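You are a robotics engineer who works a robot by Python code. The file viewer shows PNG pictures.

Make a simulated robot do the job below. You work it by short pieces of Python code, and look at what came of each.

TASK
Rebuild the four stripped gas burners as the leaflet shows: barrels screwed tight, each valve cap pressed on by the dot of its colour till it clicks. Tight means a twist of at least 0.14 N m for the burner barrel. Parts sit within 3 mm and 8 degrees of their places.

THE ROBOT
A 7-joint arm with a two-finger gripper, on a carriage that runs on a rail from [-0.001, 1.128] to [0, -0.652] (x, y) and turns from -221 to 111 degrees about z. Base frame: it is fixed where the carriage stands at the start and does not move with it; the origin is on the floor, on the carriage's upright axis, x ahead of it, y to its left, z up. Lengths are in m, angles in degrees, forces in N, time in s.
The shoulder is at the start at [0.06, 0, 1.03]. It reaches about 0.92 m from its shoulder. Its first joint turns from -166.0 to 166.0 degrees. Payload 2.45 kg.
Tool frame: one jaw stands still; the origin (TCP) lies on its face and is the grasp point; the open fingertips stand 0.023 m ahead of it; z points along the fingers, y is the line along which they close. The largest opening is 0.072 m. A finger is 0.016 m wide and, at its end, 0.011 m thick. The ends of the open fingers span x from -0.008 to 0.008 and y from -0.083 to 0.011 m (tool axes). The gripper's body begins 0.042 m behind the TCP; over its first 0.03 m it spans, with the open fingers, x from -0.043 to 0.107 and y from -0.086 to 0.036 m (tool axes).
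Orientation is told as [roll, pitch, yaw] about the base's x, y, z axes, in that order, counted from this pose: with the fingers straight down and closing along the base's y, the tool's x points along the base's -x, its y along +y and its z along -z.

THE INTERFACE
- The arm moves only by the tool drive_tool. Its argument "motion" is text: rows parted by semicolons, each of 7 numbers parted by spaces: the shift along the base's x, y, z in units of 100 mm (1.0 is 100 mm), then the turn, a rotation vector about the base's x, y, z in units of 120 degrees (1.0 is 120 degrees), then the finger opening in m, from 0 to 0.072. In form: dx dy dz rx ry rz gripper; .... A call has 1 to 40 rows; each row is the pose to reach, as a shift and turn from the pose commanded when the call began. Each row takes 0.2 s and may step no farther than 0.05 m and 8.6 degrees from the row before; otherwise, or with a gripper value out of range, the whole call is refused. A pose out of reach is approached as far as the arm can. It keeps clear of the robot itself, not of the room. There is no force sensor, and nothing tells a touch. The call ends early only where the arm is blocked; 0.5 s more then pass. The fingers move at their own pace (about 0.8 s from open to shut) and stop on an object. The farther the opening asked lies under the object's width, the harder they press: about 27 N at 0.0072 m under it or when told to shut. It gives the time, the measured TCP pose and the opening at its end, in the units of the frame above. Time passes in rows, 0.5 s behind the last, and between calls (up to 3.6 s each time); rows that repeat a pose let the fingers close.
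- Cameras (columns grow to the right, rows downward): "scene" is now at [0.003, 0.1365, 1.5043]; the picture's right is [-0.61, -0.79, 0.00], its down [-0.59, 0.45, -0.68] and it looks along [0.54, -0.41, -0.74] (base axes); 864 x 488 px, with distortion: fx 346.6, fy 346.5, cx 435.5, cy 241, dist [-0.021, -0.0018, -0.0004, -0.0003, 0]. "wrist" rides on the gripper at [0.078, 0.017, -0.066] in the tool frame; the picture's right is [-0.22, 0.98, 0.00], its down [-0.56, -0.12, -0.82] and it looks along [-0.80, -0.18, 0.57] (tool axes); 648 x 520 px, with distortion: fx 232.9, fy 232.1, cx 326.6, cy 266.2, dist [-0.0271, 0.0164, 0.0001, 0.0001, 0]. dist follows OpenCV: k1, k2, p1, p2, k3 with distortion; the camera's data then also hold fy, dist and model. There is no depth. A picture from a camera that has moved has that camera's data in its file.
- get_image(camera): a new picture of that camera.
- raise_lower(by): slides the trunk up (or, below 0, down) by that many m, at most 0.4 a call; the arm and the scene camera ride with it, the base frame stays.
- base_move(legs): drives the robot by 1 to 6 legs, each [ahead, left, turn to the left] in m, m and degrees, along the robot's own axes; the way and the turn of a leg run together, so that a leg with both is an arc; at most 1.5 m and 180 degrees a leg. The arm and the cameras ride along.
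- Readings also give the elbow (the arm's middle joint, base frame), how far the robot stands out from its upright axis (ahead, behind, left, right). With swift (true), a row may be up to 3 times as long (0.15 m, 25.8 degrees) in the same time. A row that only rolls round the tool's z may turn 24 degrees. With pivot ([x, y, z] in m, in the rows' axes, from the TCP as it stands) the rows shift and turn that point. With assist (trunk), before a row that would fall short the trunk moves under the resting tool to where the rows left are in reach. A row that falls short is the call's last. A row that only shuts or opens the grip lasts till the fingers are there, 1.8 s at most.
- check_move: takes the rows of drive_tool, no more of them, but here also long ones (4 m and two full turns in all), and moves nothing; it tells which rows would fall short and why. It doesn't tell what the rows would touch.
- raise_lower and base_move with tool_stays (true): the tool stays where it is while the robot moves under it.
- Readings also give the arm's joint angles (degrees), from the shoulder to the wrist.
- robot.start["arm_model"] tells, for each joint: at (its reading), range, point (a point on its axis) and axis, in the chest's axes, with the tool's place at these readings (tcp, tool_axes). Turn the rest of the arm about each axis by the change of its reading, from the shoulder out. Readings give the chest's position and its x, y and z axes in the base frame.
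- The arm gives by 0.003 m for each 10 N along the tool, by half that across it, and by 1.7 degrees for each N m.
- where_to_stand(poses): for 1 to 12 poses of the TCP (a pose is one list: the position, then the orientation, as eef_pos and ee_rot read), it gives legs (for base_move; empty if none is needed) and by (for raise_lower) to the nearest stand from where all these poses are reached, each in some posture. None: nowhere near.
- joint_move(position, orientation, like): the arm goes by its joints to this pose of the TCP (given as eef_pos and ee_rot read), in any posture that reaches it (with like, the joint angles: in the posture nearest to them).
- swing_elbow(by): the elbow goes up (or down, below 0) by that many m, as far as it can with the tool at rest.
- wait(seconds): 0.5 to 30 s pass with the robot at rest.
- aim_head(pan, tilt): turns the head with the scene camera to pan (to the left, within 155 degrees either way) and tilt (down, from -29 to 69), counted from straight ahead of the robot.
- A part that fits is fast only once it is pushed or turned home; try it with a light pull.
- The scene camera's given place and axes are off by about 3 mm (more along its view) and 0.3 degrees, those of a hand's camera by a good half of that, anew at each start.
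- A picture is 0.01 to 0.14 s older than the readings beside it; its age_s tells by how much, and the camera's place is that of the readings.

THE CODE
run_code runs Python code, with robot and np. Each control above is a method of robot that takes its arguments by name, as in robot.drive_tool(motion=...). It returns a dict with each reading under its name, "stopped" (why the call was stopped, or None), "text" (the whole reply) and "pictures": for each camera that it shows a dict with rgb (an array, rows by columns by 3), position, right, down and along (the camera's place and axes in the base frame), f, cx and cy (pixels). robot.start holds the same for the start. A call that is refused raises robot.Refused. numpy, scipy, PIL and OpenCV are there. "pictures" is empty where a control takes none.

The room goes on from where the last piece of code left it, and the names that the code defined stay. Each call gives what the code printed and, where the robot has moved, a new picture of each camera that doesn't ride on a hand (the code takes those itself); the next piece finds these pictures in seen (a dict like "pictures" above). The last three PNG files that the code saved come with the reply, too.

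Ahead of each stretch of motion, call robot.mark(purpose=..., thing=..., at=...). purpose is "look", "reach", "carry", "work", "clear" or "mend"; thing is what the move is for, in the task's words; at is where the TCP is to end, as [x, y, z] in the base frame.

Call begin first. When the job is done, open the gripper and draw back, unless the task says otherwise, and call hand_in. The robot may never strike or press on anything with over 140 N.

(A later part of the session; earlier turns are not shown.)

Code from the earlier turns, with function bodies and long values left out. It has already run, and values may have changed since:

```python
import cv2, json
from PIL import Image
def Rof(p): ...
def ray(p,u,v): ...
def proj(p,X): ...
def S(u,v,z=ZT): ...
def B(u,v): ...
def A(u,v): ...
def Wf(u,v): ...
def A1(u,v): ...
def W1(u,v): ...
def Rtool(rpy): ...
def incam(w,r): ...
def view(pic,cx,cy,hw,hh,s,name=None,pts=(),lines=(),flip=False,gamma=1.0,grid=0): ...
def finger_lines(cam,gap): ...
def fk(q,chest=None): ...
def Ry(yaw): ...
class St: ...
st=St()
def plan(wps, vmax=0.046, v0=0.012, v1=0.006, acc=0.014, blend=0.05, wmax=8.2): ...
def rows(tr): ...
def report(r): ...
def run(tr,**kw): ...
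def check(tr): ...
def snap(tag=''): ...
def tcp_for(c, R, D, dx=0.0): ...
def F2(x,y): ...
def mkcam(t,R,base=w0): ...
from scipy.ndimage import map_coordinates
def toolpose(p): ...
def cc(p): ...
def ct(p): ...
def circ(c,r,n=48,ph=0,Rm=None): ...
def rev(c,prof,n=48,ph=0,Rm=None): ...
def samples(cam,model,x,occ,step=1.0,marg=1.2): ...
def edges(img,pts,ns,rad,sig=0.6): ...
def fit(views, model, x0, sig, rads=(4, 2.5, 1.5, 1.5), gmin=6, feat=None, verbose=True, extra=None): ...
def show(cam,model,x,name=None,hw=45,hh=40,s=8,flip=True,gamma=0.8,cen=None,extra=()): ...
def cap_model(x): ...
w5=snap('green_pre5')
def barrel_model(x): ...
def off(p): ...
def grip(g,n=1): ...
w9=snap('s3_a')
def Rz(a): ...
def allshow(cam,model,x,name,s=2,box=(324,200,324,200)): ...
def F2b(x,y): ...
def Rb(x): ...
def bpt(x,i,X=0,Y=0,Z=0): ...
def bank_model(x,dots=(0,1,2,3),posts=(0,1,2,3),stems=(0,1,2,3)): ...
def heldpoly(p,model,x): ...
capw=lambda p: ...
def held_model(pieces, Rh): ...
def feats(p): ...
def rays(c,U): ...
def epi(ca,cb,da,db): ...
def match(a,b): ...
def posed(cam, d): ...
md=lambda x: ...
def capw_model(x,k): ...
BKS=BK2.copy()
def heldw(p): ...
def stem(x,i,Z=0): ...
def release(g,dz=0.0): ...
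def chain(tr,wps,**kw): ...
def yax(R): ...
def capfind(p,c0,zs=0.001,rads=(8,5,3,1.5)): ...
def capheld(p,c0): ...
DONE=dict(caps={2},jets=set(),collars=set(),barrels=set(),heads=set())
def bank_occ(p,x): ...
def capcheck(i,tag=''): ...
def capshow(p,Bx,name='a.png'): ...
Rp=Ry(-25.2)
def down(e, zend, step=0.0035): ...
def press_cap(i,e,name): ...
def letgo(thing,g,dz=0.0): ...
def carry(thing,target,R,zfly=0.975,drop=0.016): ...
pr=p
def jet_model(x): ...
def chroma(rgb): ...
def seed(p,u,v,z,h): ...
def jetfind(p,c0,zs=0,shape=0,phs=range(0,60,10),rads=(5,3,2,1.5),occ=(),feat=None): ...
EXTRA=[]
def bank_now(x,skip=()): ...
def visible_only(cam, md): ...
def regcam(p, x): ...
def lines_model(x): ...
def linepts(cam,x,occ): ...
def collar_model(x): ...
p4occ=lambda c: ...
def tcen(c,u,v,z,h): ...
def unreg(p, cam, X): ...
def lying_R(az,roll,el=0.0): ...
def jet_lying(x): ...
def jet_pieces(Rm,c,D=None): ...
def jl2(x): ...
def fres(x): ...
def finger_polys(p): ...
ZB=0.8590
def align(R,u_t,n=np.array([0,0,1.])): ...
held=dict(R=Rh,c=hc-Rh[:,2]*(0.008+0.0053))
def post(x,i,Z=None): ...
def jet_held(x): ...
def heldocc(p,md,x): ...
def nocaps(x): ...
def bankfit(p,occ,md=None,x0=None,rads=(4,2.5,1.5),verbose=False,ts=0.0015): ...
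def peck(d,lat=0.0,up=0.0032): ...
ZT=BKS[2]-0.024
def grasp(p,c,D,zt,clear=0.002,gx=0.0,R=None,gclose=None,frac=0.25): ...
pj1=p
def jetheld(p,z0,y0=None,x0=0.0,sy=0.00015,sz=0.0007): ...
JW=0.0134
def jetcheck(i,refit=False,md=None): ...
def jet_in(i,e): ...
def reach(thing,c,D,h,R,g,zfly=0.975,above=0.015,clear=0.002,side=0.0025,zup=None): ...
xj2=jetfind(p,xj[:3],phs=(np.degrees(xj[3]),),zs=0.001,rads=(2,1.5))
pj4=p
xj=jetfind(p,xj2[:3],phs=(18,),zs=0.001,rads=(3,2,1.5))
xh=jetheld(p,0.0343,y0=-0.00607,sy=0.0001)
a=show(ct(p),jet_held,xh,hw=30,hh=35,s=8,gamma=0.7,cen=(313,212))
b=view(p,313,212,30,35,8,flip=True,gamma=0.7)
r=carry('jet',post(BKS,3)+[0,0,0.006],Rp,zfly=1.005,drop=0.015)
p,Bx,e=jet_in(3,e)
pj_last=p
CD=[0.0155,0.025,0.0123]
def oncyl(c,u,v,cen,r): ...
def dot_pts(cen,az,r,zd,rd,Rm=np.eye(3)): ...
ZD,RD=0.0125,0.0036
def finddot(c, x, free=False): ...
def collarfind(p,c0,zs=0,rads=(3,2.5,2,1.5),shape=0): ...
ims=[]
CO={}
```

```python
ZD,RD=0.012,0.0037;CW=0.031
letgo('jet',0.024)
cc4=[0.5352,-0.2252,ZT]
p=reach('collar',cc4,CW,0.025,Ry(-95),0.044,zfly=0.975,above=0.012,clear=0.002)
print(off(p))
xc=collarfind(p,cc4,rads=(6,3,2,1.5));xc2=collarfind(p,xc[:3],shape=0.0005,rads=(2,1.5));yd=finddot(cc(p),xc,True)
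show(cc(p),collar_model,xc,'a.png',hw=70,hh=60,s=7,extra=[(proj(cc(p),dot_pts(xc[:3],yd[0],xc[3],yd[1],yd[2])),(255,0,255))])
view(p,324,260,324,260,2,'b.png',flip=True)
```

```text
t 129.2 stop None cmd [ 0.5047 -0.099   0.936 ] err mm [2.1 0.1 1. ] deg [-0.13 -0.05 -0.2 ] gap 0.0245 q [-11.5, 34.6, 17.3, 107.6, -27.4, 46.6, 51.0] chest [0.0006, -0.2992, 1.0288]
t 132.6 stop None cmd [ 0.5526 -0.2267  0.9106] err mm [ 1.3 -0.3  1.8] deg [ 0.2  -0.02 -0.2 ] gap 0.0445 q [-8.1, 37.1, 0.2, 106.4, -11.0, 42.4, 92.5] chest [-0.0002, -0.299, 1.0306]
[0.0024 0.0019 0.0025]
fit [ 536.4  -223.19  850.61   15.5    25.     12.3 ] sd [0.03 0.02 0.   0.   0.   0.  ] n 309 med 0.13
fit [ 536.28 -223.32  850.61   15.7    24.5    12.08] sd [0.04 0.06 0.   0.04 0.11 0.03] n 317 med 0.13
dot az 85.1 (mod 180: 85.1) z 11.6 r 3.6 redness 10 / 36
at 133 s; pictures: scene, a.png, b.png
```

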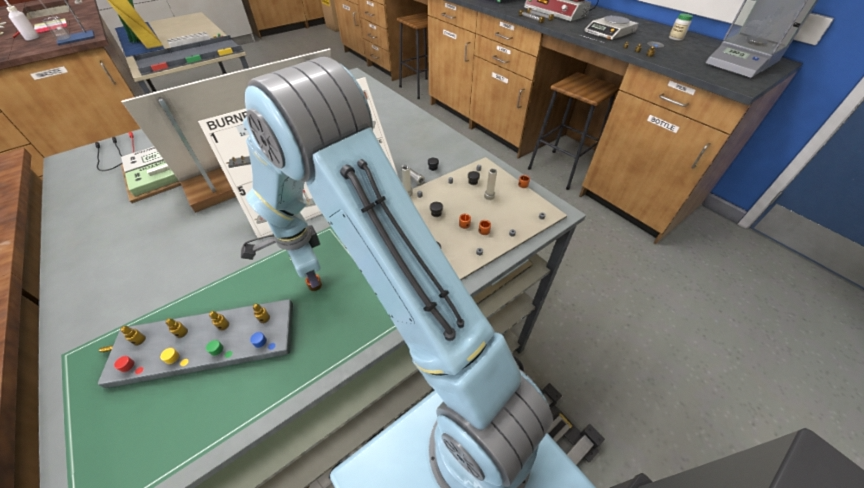

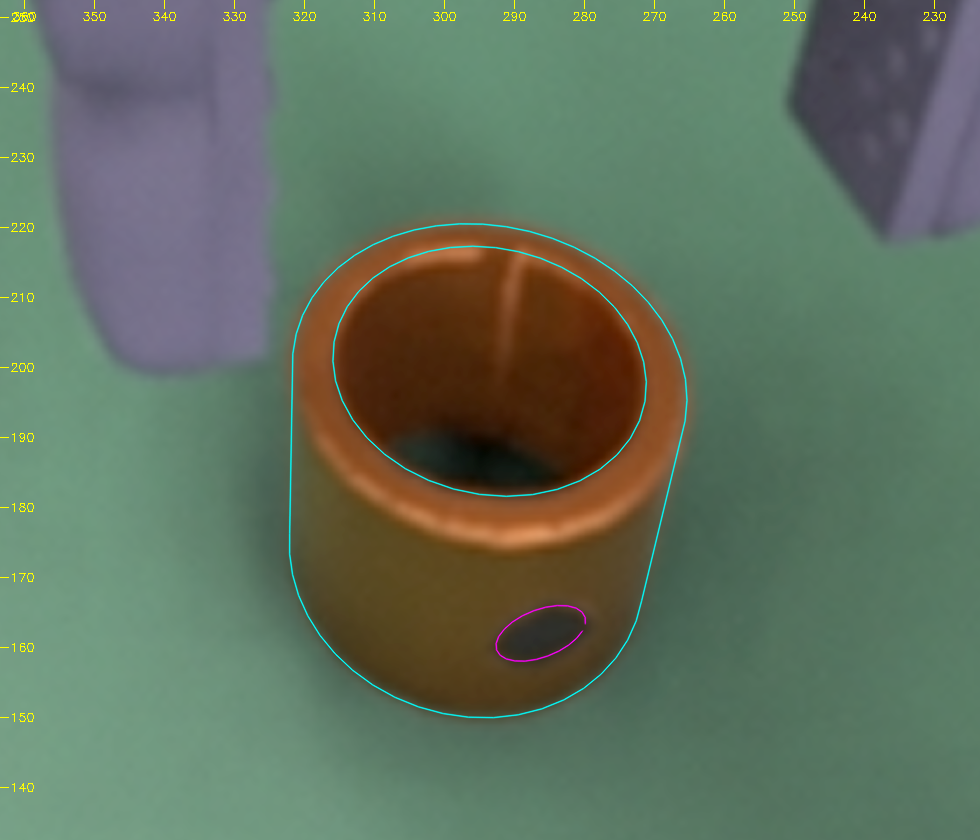

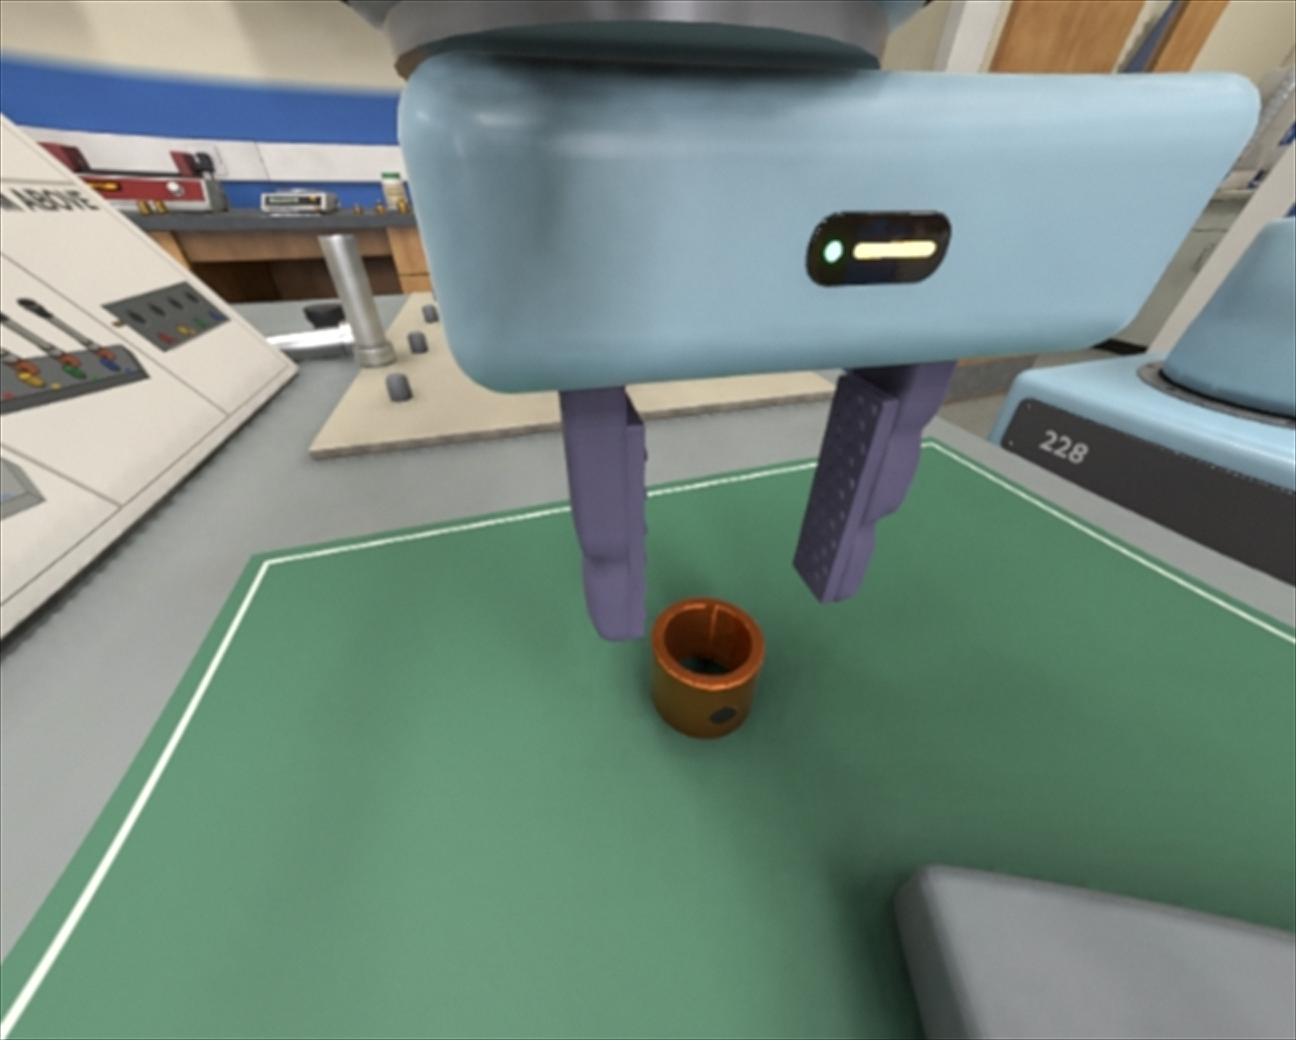

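```python
CD=[0.0155,0.0243,0.012]
xc=collarfind(p,xc[:3],zs=0.001,rads=(2,1.5))
r=grasp(p,xc[:3],CW,0.010,clear=0.0015,gclose=0.02)
p=snap('c4_held');print(off(p))
UP=np.diag([-1.,1,-1])   # part axes in the tool frame for an upright grasp (part x away from the camera)
def collar_held(x): return held_model(collar_model,UP)(x)
def collarheld(p,c0,sg=(.002,.0003,.001),shape=0,rads=(4,3,2,1.5)):
    x=fit([(ct(p),finger_polys(p))],collar_held,np.r_[c0,0,0,CD],[*sg,0,0,shape,shape,shape],rads=rads,gmin=5)
    t_=ct(p);cam=mkcam(UP.T@(t_['position']-x[:3]),Rof(t_)@UP,t_)
    y=finddot(cam,np.r_[0,0,0,CD]);return x,y,cam
xh,yd,cam=collarheld(p,[0,-p['gap']/2+0.00025,0.033],sg=(.002,.002,.002))
xh2,_,_=collarheld(p,[xh[0],-p['gap']/2+0.00025,xh[2]],sg=(.002,.00001,.002),shape=0.0005,rads=(2,1.5))
show(ct(p),collar_held,xh,'a.png',hw=60,hh=55,s=8,extra=[(proj(cam,dot_pts(np.zeros(3),yd[0],CD[0],yd[1],yd[2])),(255,0,255))])
```

```text
fit [ 536.76 -222.51  851.99   15.5    24.3    12.  ] sd [0.05 0.07 0.11 0.   0.   0.  ] n 317 med 0.13
t 134.3 stop None cmd [ 0.5513 -0.2259  0.8825] err mm [0.7 0.6 0. ] deg [ 0.2  -0.02 -0.2 ] gap 0.0298 q [-7.6, 40.0, 1.2, 107.4, -10.9, 37.9, 95.0] chest [-0.0003, -0.2991, 1.0302]
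[0.0023 0.002  0.0006]
fit [  6.13 -10.62  26.11   0.     0.    15.5   24.3   12.  ] sd [0.2  0.09 0.2  0.   0.   0.   0.   0.  ] n 130 med 0.44
dot az 211.4 (mod 180: 31.4) z 11.7 r 3.7 redness 25 / 38
fit [  5.97 -14.65  25.77   0.     0.    14.87  23.95  12.87] sd [0.25 0.01 0.33 0.   0.   0.1  0.33 0.06] n 116 med 0.48
dot az 213.7 (mod 180: 33.7) z 11.9 r 3.7 redness -7 / 34
at 134 s; pictures: scene, a.png
```

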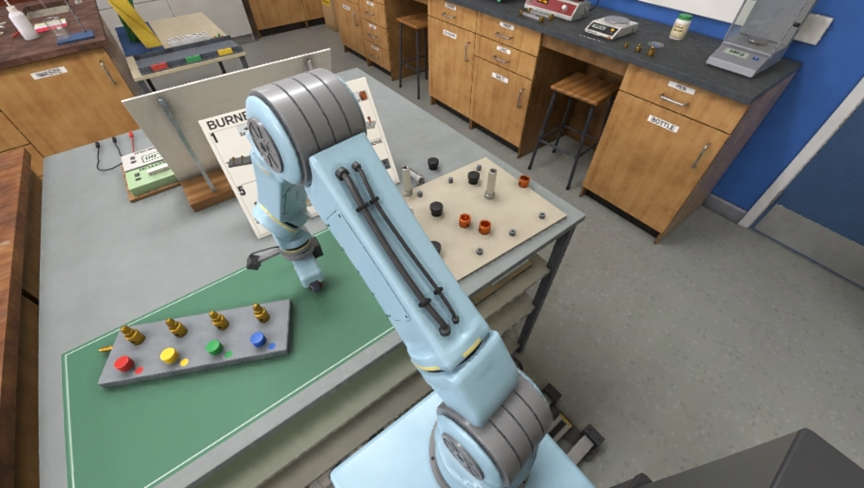

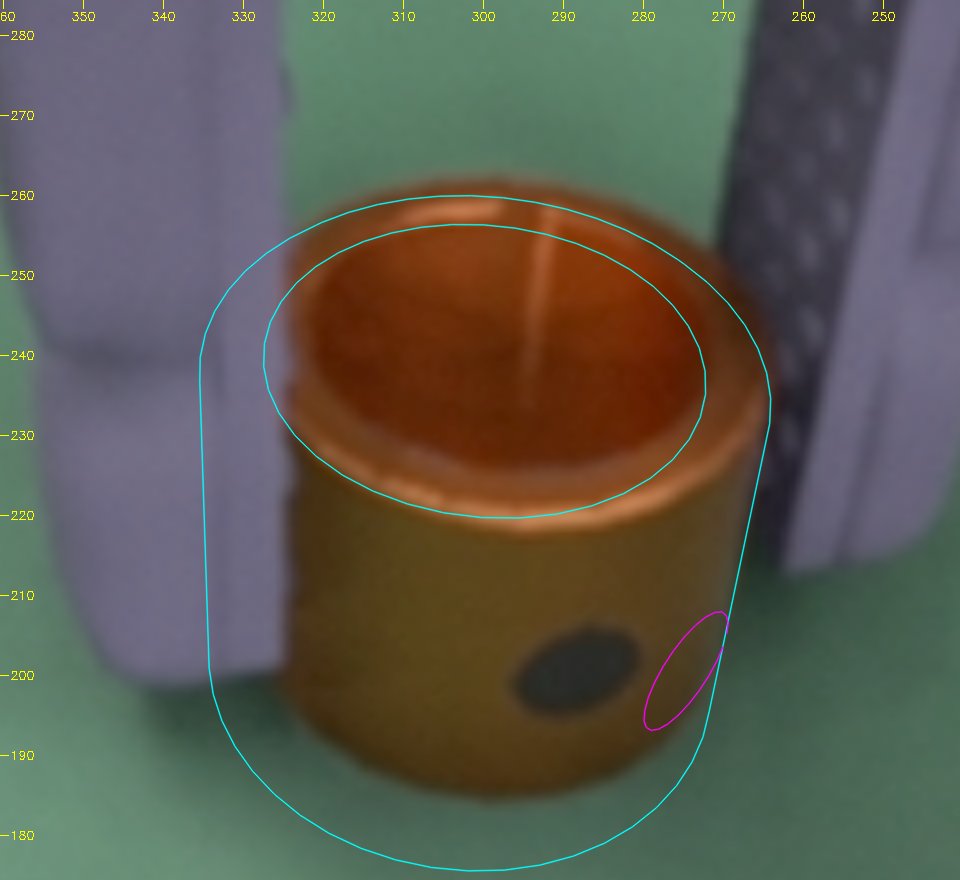

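```python
def score(cam,md,x,occ,gmin=5):
    S_,_=samples(cam,md,x,occ);o,g,ok=edges(cam['rgb'],S_[:,4:6],S_[:,6:8],1.2)
    return float(np.mean(np.minimum(np.where(ok&(g>gmin),np.abs(o),1),1)))
def multifit(cam,occ,md,x0,sg,shifts,rads=(2.5,2,1.5),**kw):
    out=[]
    for sft in shifts:
        x=np.array(x0,float);x[:len(sft)]+=sft
        try: x=fit([(cam,occ)],md,x,sg,rads=rads,verbose=False,**kw)
        except Exception: continue
        out.append((score(cam,md,x,occ),x))
    out.sort(key=lambda t:t[0]);multifit.score=out[0][0];print('best',np.round(out[0][1]*1000,2),'scores',[round(o[0],2) for o in out[:4]]);return out[0][1]
def collarheld(p,c0,sy=0.0002,shifts=[(d,0,0) for d in(-0.0025,-0.0012,0,0.0012,0.0025)]):
    t_=ct(p);x=multifit(t_,finger_polys(p),collar_held,np.r_[c0,0,0,CD],[.002,sy,.001,0,0,0,0,0],shifts,gmin=5)
    cam=mkcam(UP.T@(t_['position']-x[:3]),Rof(t_)@UP,t_)
    y=finddot(cam,np.r_[0,0,0,CD]);return x,y,cam
xh,yd,cam=collarheld(p,[0,-0.0147,0.0328])
x2=fit([(ct(p),finger_polys(p))],collar_held,np.r_[xh[0],-0.01465,xh[2:]],[.002,.00001,.002,0,0,.0005,.0005,.0005],rads=(1.5,1.2),gmin=5)
show(ct(p),collar_held,xh,'a.png',hw=60,hh=55,s=8,extra=[(proj(cam,dot_pts(np.zeros(3),yd[0],CD[0],yd[1],yd[2])),(255,0,255))])
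```

```text
best [ -0.71 -14.65  30.33   0.     0.    15.5   24.3   12.  ] scores [0.33, 0.33, 0.76, 0.76]
dot az 179.6 (mod 180: 179.6) z 11.7 r 3.7 redness 6 / 37
fit [ -0.68 -14.65  30.78   0.     0.    15.19  25.06  12.27] sd [0.12 0.01 0.15 0.   0.   0.06 0.12 0.04] n 225 med 0.13
at 134 s; pictures: a.png
```

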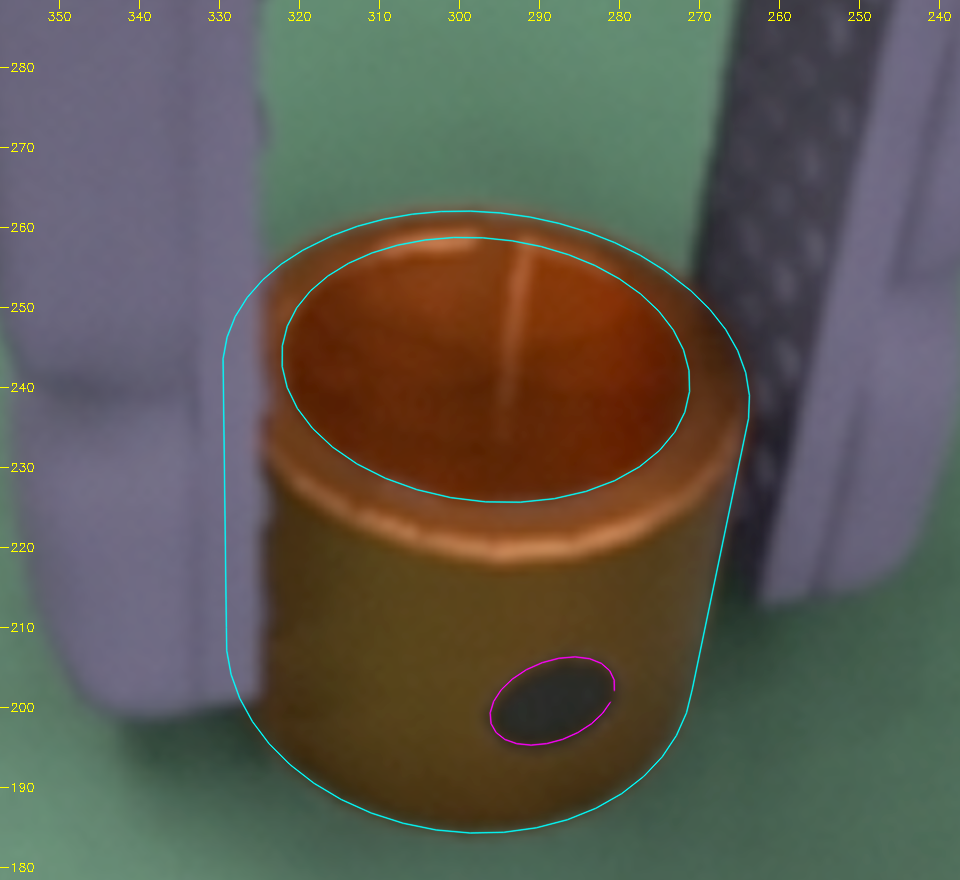

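```python
CD=[0.0153,0.025,0.0123]
held=dict(c=np.array([-0.001,-0.01472,0.0311]),R=UP)
def collar_extra(x):
    out=[]
    for i in DONE['collars']: out.append(dict(X=rev(bpt(x,i),[(CD[0]+0.0009,0),(CD[0]+0.0009,CD[1]+0.0005)],32,Rm=Rb(x)),skip=True,own=True))
    return out
EXTRA[:]=[collar_extra]
def partcheck(md,D,target,name='a.png',cen=(300,205),hw=75,hh=70,s=6,refit=None):
    p=snap('check');xh=np.r_[held['c'],0,0,D]
    if refit is not None:
        x=fit([(ct(p),finger_polys(p))],md,xh,list(refit)+[0]*(len(xh)-3),rads=(2,1.5),gmin=5,verbose=False);print('held refit',np.round(x[:3]*1000,2),'med %.2f'%fit.med,fit.n);partcheck.x=x
    Bx=bankfit(p,finger_polys(p)+heldocc(p,md,xh));e=heldw(p)-target(Bx);print('part - target',np.round(e*1000,2),'in bank axes',np.round(Rb(Bx).T@e*1000,2))
    show(ct(p),md,xh,name,hw=hw,hh=hh,s=s,cen=cen,extra=[(np.vstack([q,q[:1]]),(255,0,0)) for q in samples(cc(p),visible_only(cc(p),bank_now),Bx,[])[1]])
    return p,Bx,e
Rc=Ry(np.degrees(BKS[3])+180-np.degrees(yd[0]))
def carry(thing,target,R,zfly=0.975,drop=0.016,blend=0.045,zend=None):
    T=np.array(target)-R@held['c']
    robot.mark(purpose='carry',thing=thing,at=(T-[0,0,drop]).round(3).tolist())
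    tr=plan([(np.r_[st.p[:2],zfly],),(np.r_[T[:2],zend or max(zfly,T[2]+0.025)],R),(T,)],blend=blend,v1=0.004,acc=0.011)
    c=robot.check_move(motion=rows(tr[:40]))['text']
    assert c.startswith('every row'),c
    return run(tr)
r=carry('collar',post(BKS,0,0.031),Rc,zfly=0.995,drop=0.031,blend=0.03)
p,Bx,e=partcheck(collar_held,CD,lambda B:post(B,0,0.0),refit=(.001,.0002,.001))
```

```text
t 137.7 stop None cmd [0.61   0.127  0.9367] err mm [1.9 1.3 0.4] deg [ 0.  0. -0.] gap 0.0298 q [-33.1, 63.1, 13.5, 45.4, -37.7, 86.2, 42.9] chest [-0.0005, -0.2988, 1.0301]
held refit [ -1.15 -14.87  31.52] med 0.53 247
bank [553.4    5.39 874.38] yaw -25.13 tilt [0.03 0.08] n 1125 med 0.19
part - target [ 0.72  1.37 31.48] in bank axes [ 0.03  1.54 31.48]
at 138 s; pictures: scene, a.png
```

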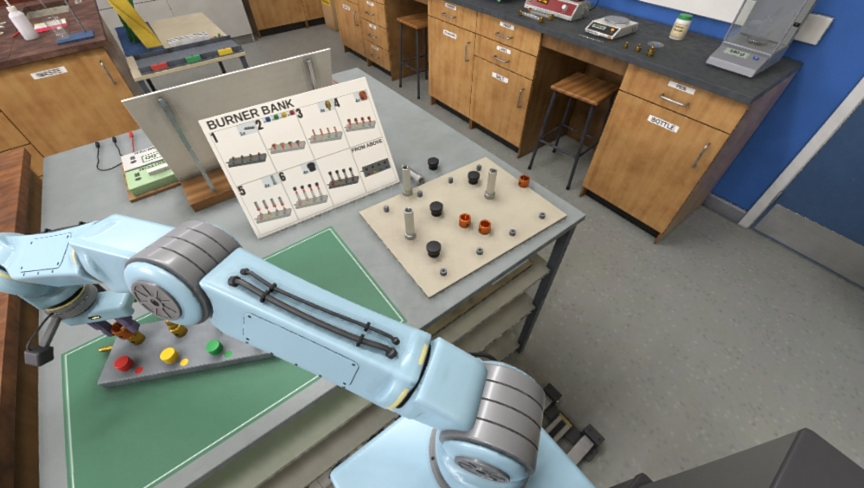

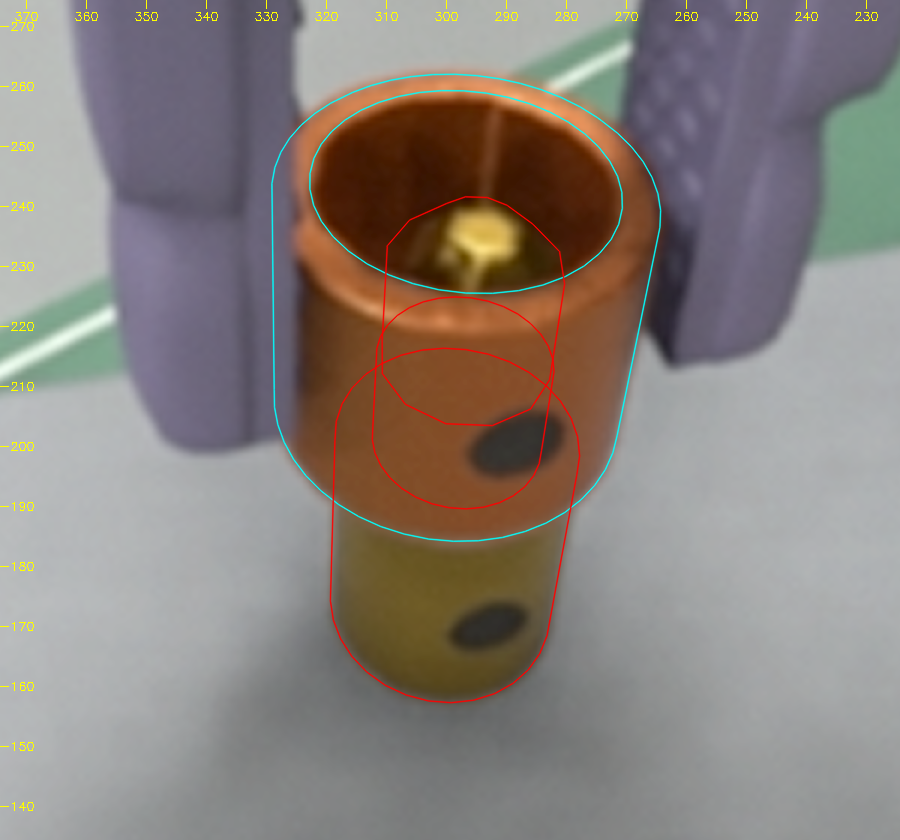

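```python
def collar_on(i,e):
    tg=lambda B:post(B,i,0.0)
    n=4;dz=0.0225-e[2]
    run([(st.p+[-e[0]*0.85,-e[1]*0.85,dz*k/n],st.R,st.g) for k in range(1,n+1)])
    p,Bx,e=partcheck(collar_held,CD,tg)
    if e[2]<0.0238:
        dz=-0.0003-e[2]
        run(plan([(st.p+[0,0,dz],)],v0=0.005,v1=0.003,acc=0.003));p,Bx,e=partcheck(collar_held,CD,tg)
    return p,Bx,e
p,Bx,e=collar_on(0,e)
```

```text
t 138.8 stop None cmd [0.6094 0.1259 0.9277] err mm [2.8 1.6 0.6] deg [ 0.04  0.09 -0.  ] gap 0.0298 q [-32.8, 63.3, 13.6, 46.6, -37.2, 84.5, 43.7] chest [-0.0005, -0.2988, 1.0301]
bank [553.42   3.81 874.57] yaw -25.21 tilt [0.02 0.06] n 1121 med 0.20
part - target [ 0.55 -0.11 22.52] in bank axes [ 0.52  0.14 22.52]
t 139.8 stop None cmd [0.6094 0.1259 0.9049] err mm [0.8 1.8 1.8] deg [ 0.04  0.09 -0.  ] gap 0.0298 q [-32.7, 64.4, 13.6, 48.2, -36.4, 81.2, 45.4] chest [-0.0007, -0.2989, 1.0302]
bank [553.88   4.46 874.22] yaw -25.23 tilt [ 0.15 -0.04] n 1007 med 0.19
part - target [-0.82 -0.36  1.04] in bank axes [-0.59 -0.67  1.04]
at 140 s; pictures: scene, a.png
```

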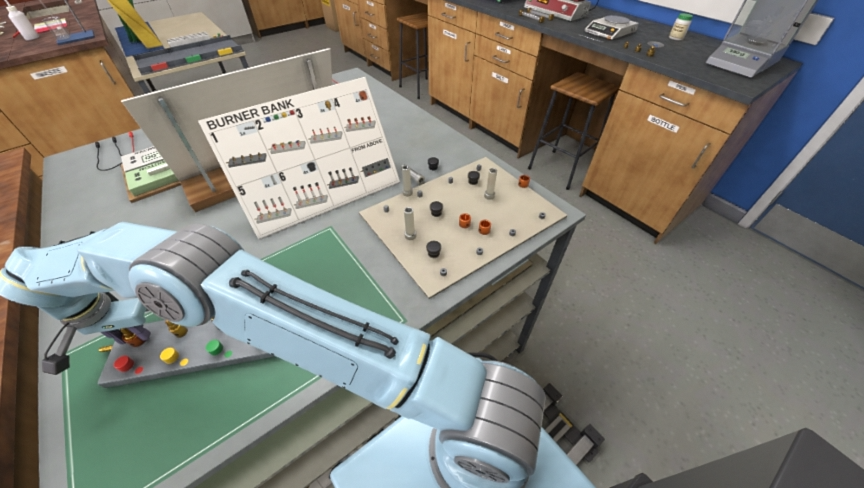

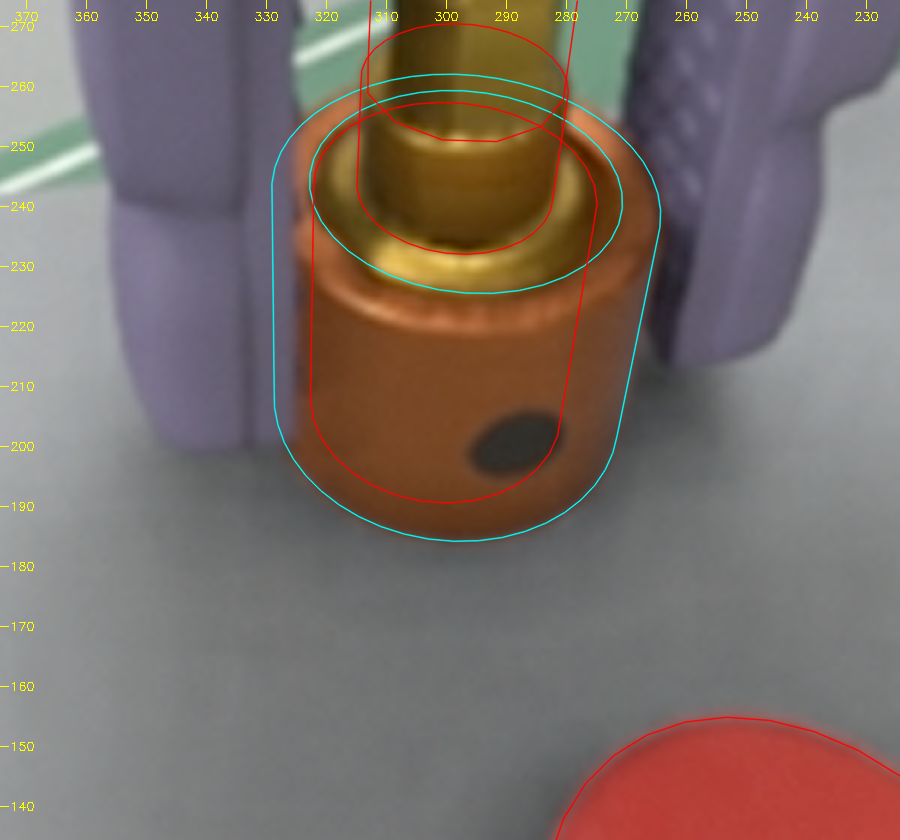

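```python
DONE['collars'].add(0)
letgo('collar',0.044)
def collar_seat(i,name='c.png'):
    p=snap('collar_seated');Bx=bankfit(p,finger_polys(p));c=cc(p)
    md=lambda x:[dict(X=rev(x[:3],[(x[3],0),(x[3],x[4]-0.0006),(x[3]-0.0006,x[4])]))]
    occ=finger_polys(p)+samples(c,lambda x:[dict(X=rev(post(Bx,i,0.025),[(0.0085,0),(0.0085,0.03)]))],[0],[])[1]
    x=fit([(c,occ)],md,np.r_[post(Bx,i,0.0),CD[:2]],[.0004,.0004,.001,.0001,.0003],rads=(2.5,1.5),verbose=False,gmin=5)
    print('collar seat',np.round(Rb(Bx).T@(x[:3]-post(Bx,i,0.0))*1000,2),np.round(x[3:]*1000,2));y=finddot(c,x);print('hole off by %.1f deg'%((np.degrees(y[0]-Bx[3])+90)%180-90))
    show(c,md,x,name,hw=60,hh=55,s=6);return p
collar_seat(0)
c1=[0.4715,-0.6205,ZB]
p=reach('collar',c1,CW,0.025,Ry(-16.7),0.044,zfly=0.995,above=0.012,clear=0.002)
print(off(p))
def collarpre(p,c0):
    x=multifit(cc(p),finger_polys(p),collar_model,[*c0,*CD],[.003,.003,0.0007,0,0,0],[(a,b) for a in(-.002,0,.002) for b in(-.002,0,.002)]);y=finddot(cc(p),x)
    show(cc(p),collar_model,x,'a.png',hw=70,hh=60,s=6,extra=[(proj(cc(p),dot_pts(x[:3],y[0],x[3],y[1],y[2])),(255,0,255))]);return x,y
xc,yd=collarpre(p,c1)
```

```text
t 140.4 stop None cmd [0.6094 0.1259 0.9049] err mm [ 1.2  1.3 -0.4] deg [ 0.04  0.09 -0.  ] gap 0.044 q [-32.7, 64.5, 13.6, 48.3, -36.4, 81.0, 45.4] chest [-0.0006, -0.2988, 1.03]
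bank [553.63   5.15 876.46] yaw -25.10 tilt [ 0.01 -0.03] n 1017 med 0.19
collar seat [-0.43 -0.84  0.65] [15.34 25.17]
dot az 156.6 (mod 180: 156.6) z 11.8 r 3.8 redness 9 / 54
hole off by 1.7 deg
t 145.4 stop None cmd [ 0.4765 -0.6037  0.919 ] err mm [-0.  -1.4  0.9] deg [0.12 0.07 0.2 ] gap 0.044 q [47.2, 39.0, 15.5, 102.1, -27.2, 47.7, -19.6] chest [-0.0006, -0.2988, 1.0304]
[-0.0006 -0.0015  0.0011]
best [ 469.98 -620.82  860.16   15.3    25.     12.3 ] scores [0.35, 0.35, 0.35, 0.36]
dot az 163.8 (mod 180: 163.8) z 11.7 r 3.7 redness 18 / 82
at 145 s; pictures: scene, c.png, a.png
```

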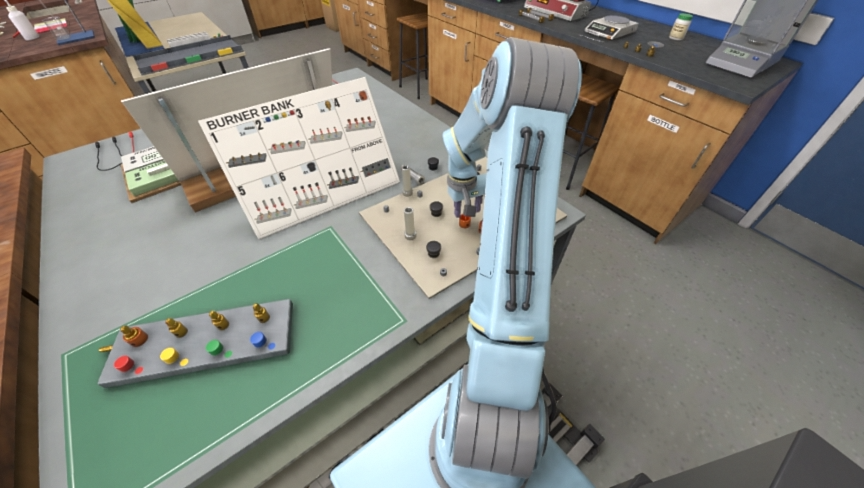

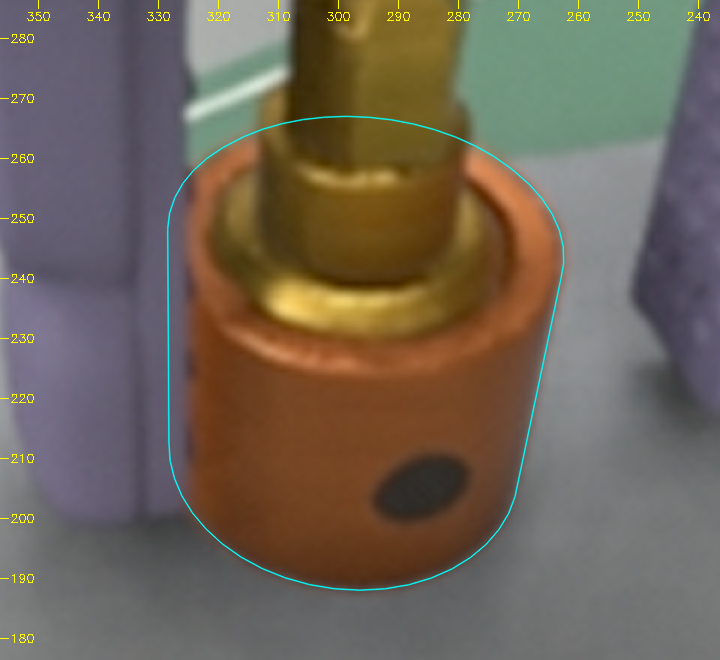

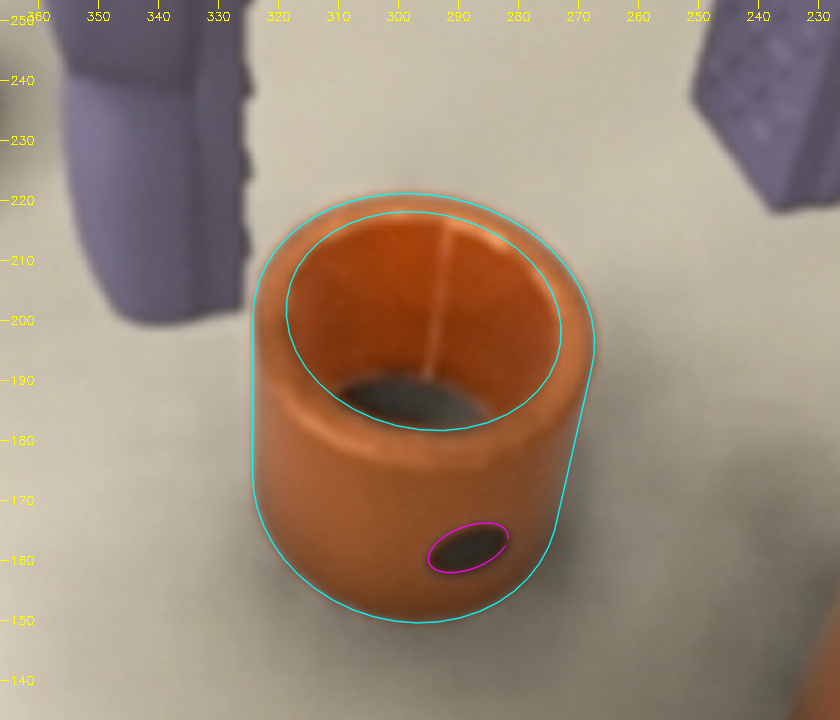

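```python
CD=[0.0154,0.0251,0.0122]
def collar_take(i,xc,zfly=1.0):
    global held
    p=snap('collar_pre2');x=fit([(cc(p),finger_polys(p))],collar_model,np.r_[xc[:3],CD],[.003,.003,.001,0,0,0],rads=(2,1.5));assert np.linalg.norm(x[:2]-xc[:2])<0.002
    r=grasp(p,x[:3],CW,0.010,clear=0.0015,gclose=0.02)
    p=snap('collar_held');xh,yd,cam=collarheld(p,[0,-0.0148,0.0325])
    show(ct(p),collar_held,xh,'b.png',hw=60,hh=55,s=6,extra=[(proj(cam,dot_pts(np.zeros(3),yd[0],CD[0],yd[1],yd[2])),(255,0,255))])
    assert 0.029<r['finger_gap']<0.031 and multifit.score<0.5 and abs(np.degrees(yd[0])-180)<25
    held=dict(c=xh[:3].copy(),R=UP)
    Rc=Ry(np.degrees(BKS[3])+180-np.degrees(yd[0]))
    r=carry('collar',post(BKS,i,0.031),Rc,zfly=zfly,drop=0.031,blend=0.03)
    return partcheck(collar_held,CD,lambda B:post(B,i,0.0),refit=(.001,.0002,.001))
p,Bx,e=collar_take(1,xc)
```

```text
fit [ 470.33 -621.12  859.52   15.4    25.1    12.2 ] sd [0.06 0.05 0.1  0.   0.   0.  ] n 309 med 0.13
t 147.1 stop None cmd [ 0.4758 -0.6033  0.8914] err mm [1.2 0.2 0.8] deg [0.12 0.07 0.2 ] gap 0.03 q [46.4, 41.6, 14.5, 103.0, -27.0, 43.5, -17.5] chest [-0.0006, -0.2988, 1.0303]
best [  0.4  -14.79  32.4    0.     0.    15.4   25.1   12.2 ] scores [0.35, 0.35, 0.35, 0.35]
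dot az 180.2 (mod 180: 0.2) z 11.9 r 3.8 redness 12 / 73
t 151.7 stop None cmd [0.5774 0.054  0.938 ] err mm [1.8 2.1 0.3] deg [0.04 0.31 0.  ] gap 0.03 q [-25.6, 50.9, 16.3, 72.5, -33.6, 69.0, 50.3] chest [0.0007, -0.2998, 1.0304]
held refit [  0.26 -14.79  32.68] med 0.36 252
bank [554.49   4.51 875.43] yaw -25.17 tilt [-0.03  0.06] n 1198 med 0.20
part - target [ 0.71  2.3  31.46] in bank axes [-0.36  2.35 31.47]
at 152 s; pictures: scene, b.png, a.png
```

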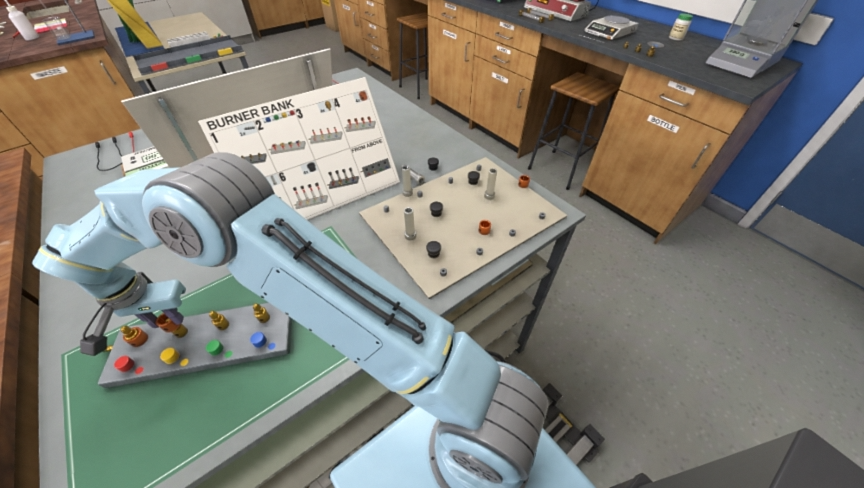

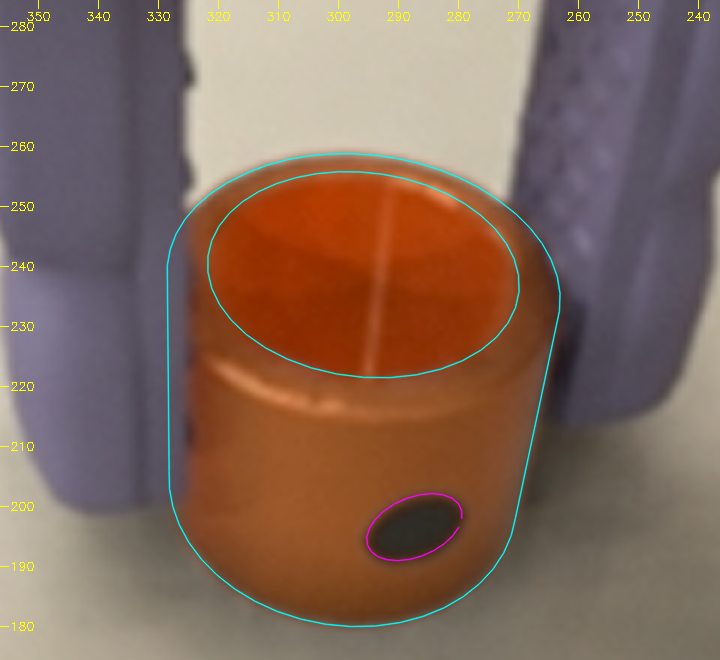

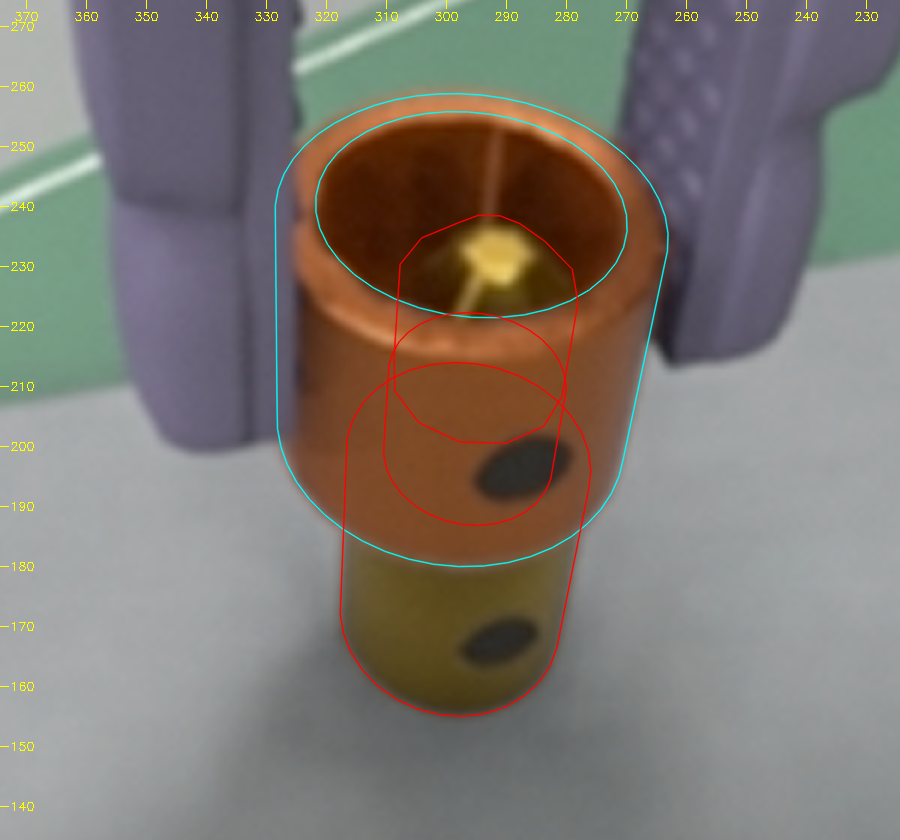

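```python
p,Bx,e=collar_on(1,e)
assert e[2]<0.002
Image.open('a.png').save('b.png')
DONE['collars'].add(1)
letgo('collar',0.044);collar_seat(1)
c2=[0.4225,-0.6455,ZB]
p=reach('collar',c2,CW,0.025,Ry(-92),0.044,zfly=0.995,above=0.012,clear=0.002)
xc,yd=collarpre(p,c2)
```

```text
t 152.9 stop None cmd [0.5768 0.0521 0.929 ] err mm [2.  1.2 0.2] deg [0.04 0.31 0.1 ] gap 0.03 q [-24.7, 51.4, 17.6, 73.6, -34.6, 67.6, 51.6] chest [-0.0003, -0.2992, 1.0293]
bank [553.52   4.9  875.83] yaw -25.13 tilt [0.03 0.13] n 1233 med 0.18
part - target [ 0.02 -0.59 21.98] in bank axes [ 0.21 -0.54 21.98]
t 154.1 stop None cmd [0.5768 0.0521 0.9068] err mm [2.2 0.8 1.8] deg [0.09 0.18 0.1 ] gap 0.03 q [-24.8, 53.0, 17.2, 74.4, -34.1, 64.6, 52.9] chest [-0.0004, -0.2991, 1.0293]
bank [552.85   4.48 874.1 ] yaw -25.17 tilt [0.02 0.12] n 1196 med 0.22
part - target [ 0.11 -0.81  0.46] in bank axes [ 0.44 -0.68  0.46]
t 154.7 stop None cmd [0.5768 0.0521 0.9068] err mm [2.6 0.6 1.3] deg [0.18 0.14 0.1 ] gap 0.0439 q [-24.8, 52.9, 17.2, 74.6, -34.0, 64.2, 53.0] chest [-0.0003, -0.299, 1.0293]
bank [553.97   4.53 876.22] yaw -25.15 tilt [0.07 0.17] n 1184 med 0.21
collar seat [-0.39 -0.88  0.57] [15.4  25.36]
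dot az 151.0 (mod 180: 151.0) z 11.8 r 3.8 redness 6 / 49
hole off by -3.8 deg
t 159.6 stop None cmd [ 0.44   -0.6461  0.919 ] err mm [-1.1  1.2  0.2] deg [ 0.09 -0.3   0.4 ] gap 0.0439 q [41.6, 37.6, -1.3, 103.2, -10.3, 45.4, 36.2] chest [-0.0004, -0.2992, 1.0298]
best [ 423.28 -643.32  860.43   15.4    25.1    12.2 ] scores [0.29, 0.29, 0.29, 0.29]
dot az 87.8 (mod 180: 87.8) z 12.0 r 3.7 redness 20 / 84
at 160 s; pictures: scene, b.png, c.png, a.png
```

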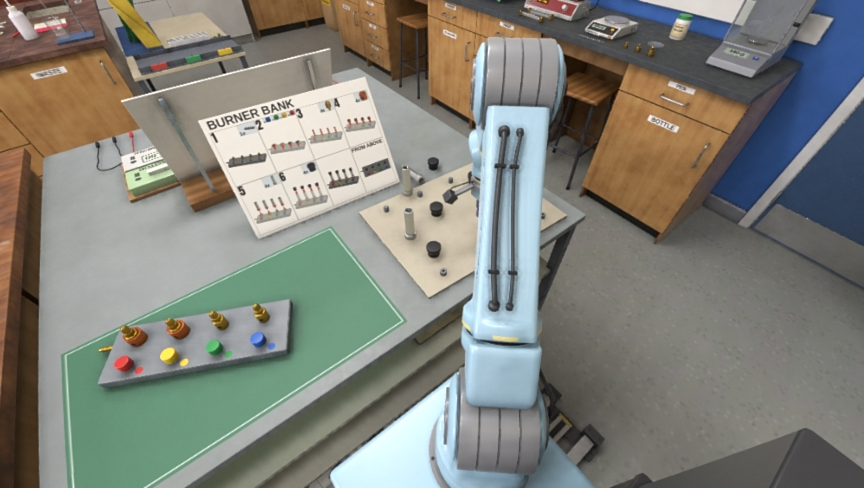

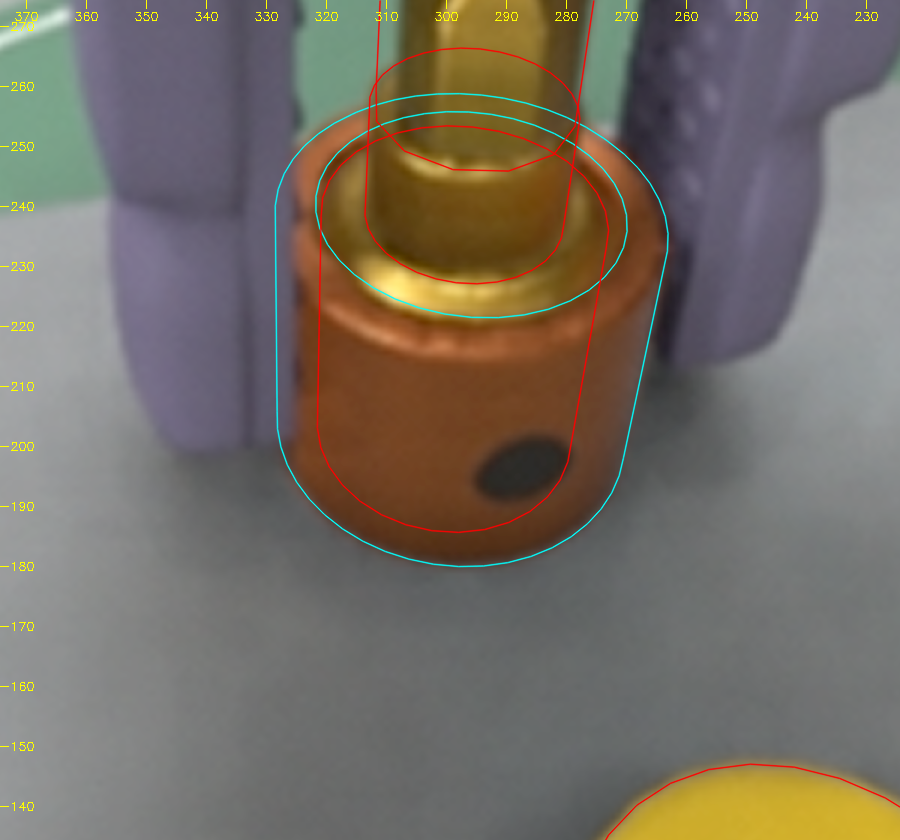

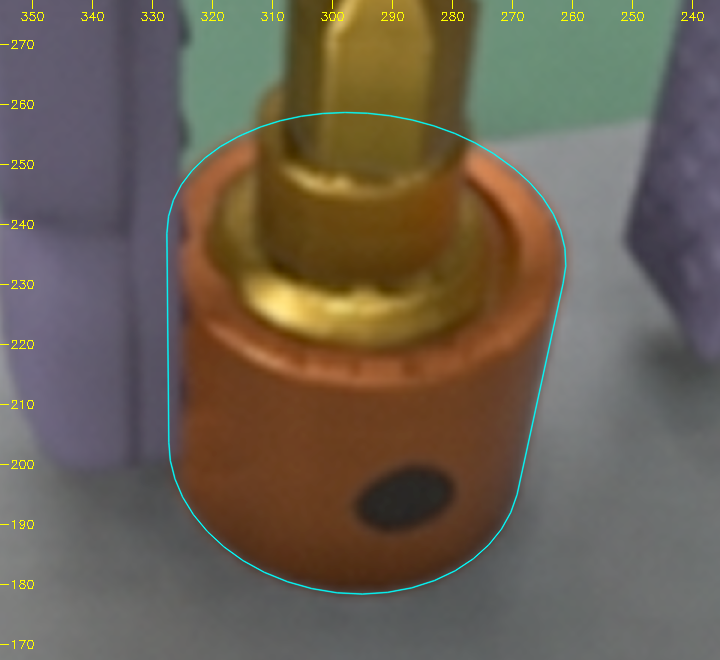

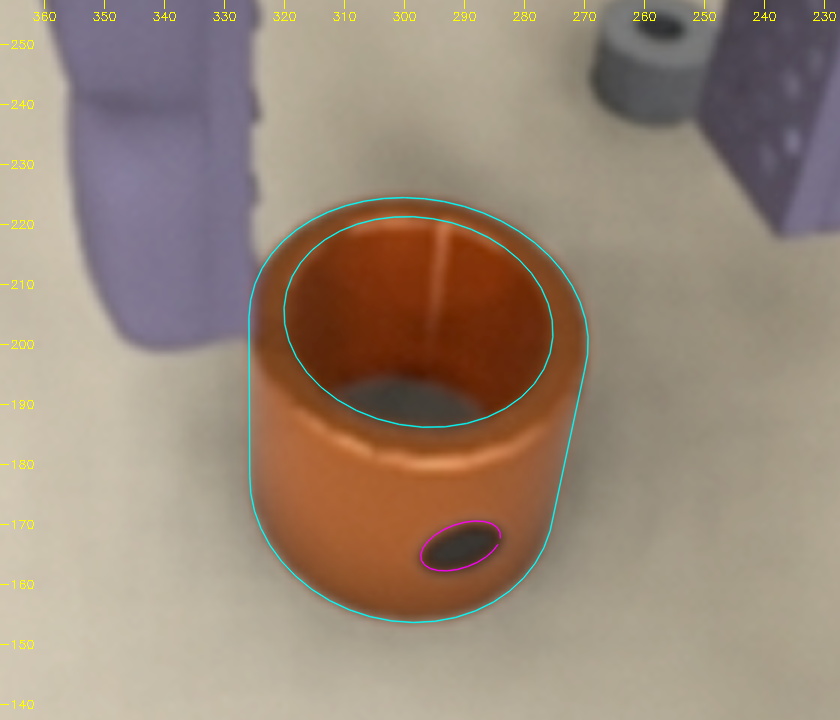

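```python
def collar_on(i,e):
    tg=lambda B:post(B,i,0.0)
    n=4;dz=0.0225-e[2]
    run([(st.p+[-e[0]*0.75,-e[1]*0.75,dz*k/n],st.R,st.g) for k in range(1,n+1)])
    p,Bx,e=partcheck(collar_held,CD,tg)
    if e[2]<0.0238:
        dz=0.0002-e[2]
        run(plan([(st.p+[-e[0]+0.0002,-e[1]+0.0004,dz],)],v0=0.005,v1=0.003,acc=0.003));p,Bx,e=partcheck(collar_held,CD,tg)
    return p,Bx,e
p,Bx,e=collar_take(2,xc)
```

```text
fit [ 423.28 -643.31  860.44   15.4    25.1    12.2 ] sd [0.04 0.07 0.1  0.   0.   0.  ] n 307 med 0.13
t 161.3 stop None cmd [ 0.4406 -0.6473  0.8924] err mm [ 0.3  1.2 -0.9] deg [-0.  -0.1 -0.2] gap 0.03 q [41.5, 40.6, -1.5, 103.4, -8.8, 41.6, 37.4] chest [-0.0003, -0.2992, 1.0298]
best [ -0.34 -14.79  32.04   0.     0.    15.4   25.1   12.2 ] scores [0.23, 0.23, 0.23, 0.23]
dot az 179.7 (mod 180: 179.7) z 12.0 r 3.8 redness 11 / 79
t 165.7 stop None cmd [ 0.5427 -0.018   0.9377] err mm [ 1.5 -1.  -0.3] deg [ 0.01 -0.22 -0.12] gap 0.03 q [-18.1, 42.3, 18.6, 91.8, -31.9, 56.6, 53.5] chest [0.0007, -0.2992, 1.0283]
held refit [ -0.62 -14.93  32.34] med 0.31 244
bank [553.2    5.04 874.76] yaw -25.10 tilt [0.04 0.09] n 1061 med 0.18
part - target [ 0.49 -0.74 31.32] in bank axes [ 0.7  -0.47 31.33]
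at 166 s; pictures: scene, b.png, a.png
```

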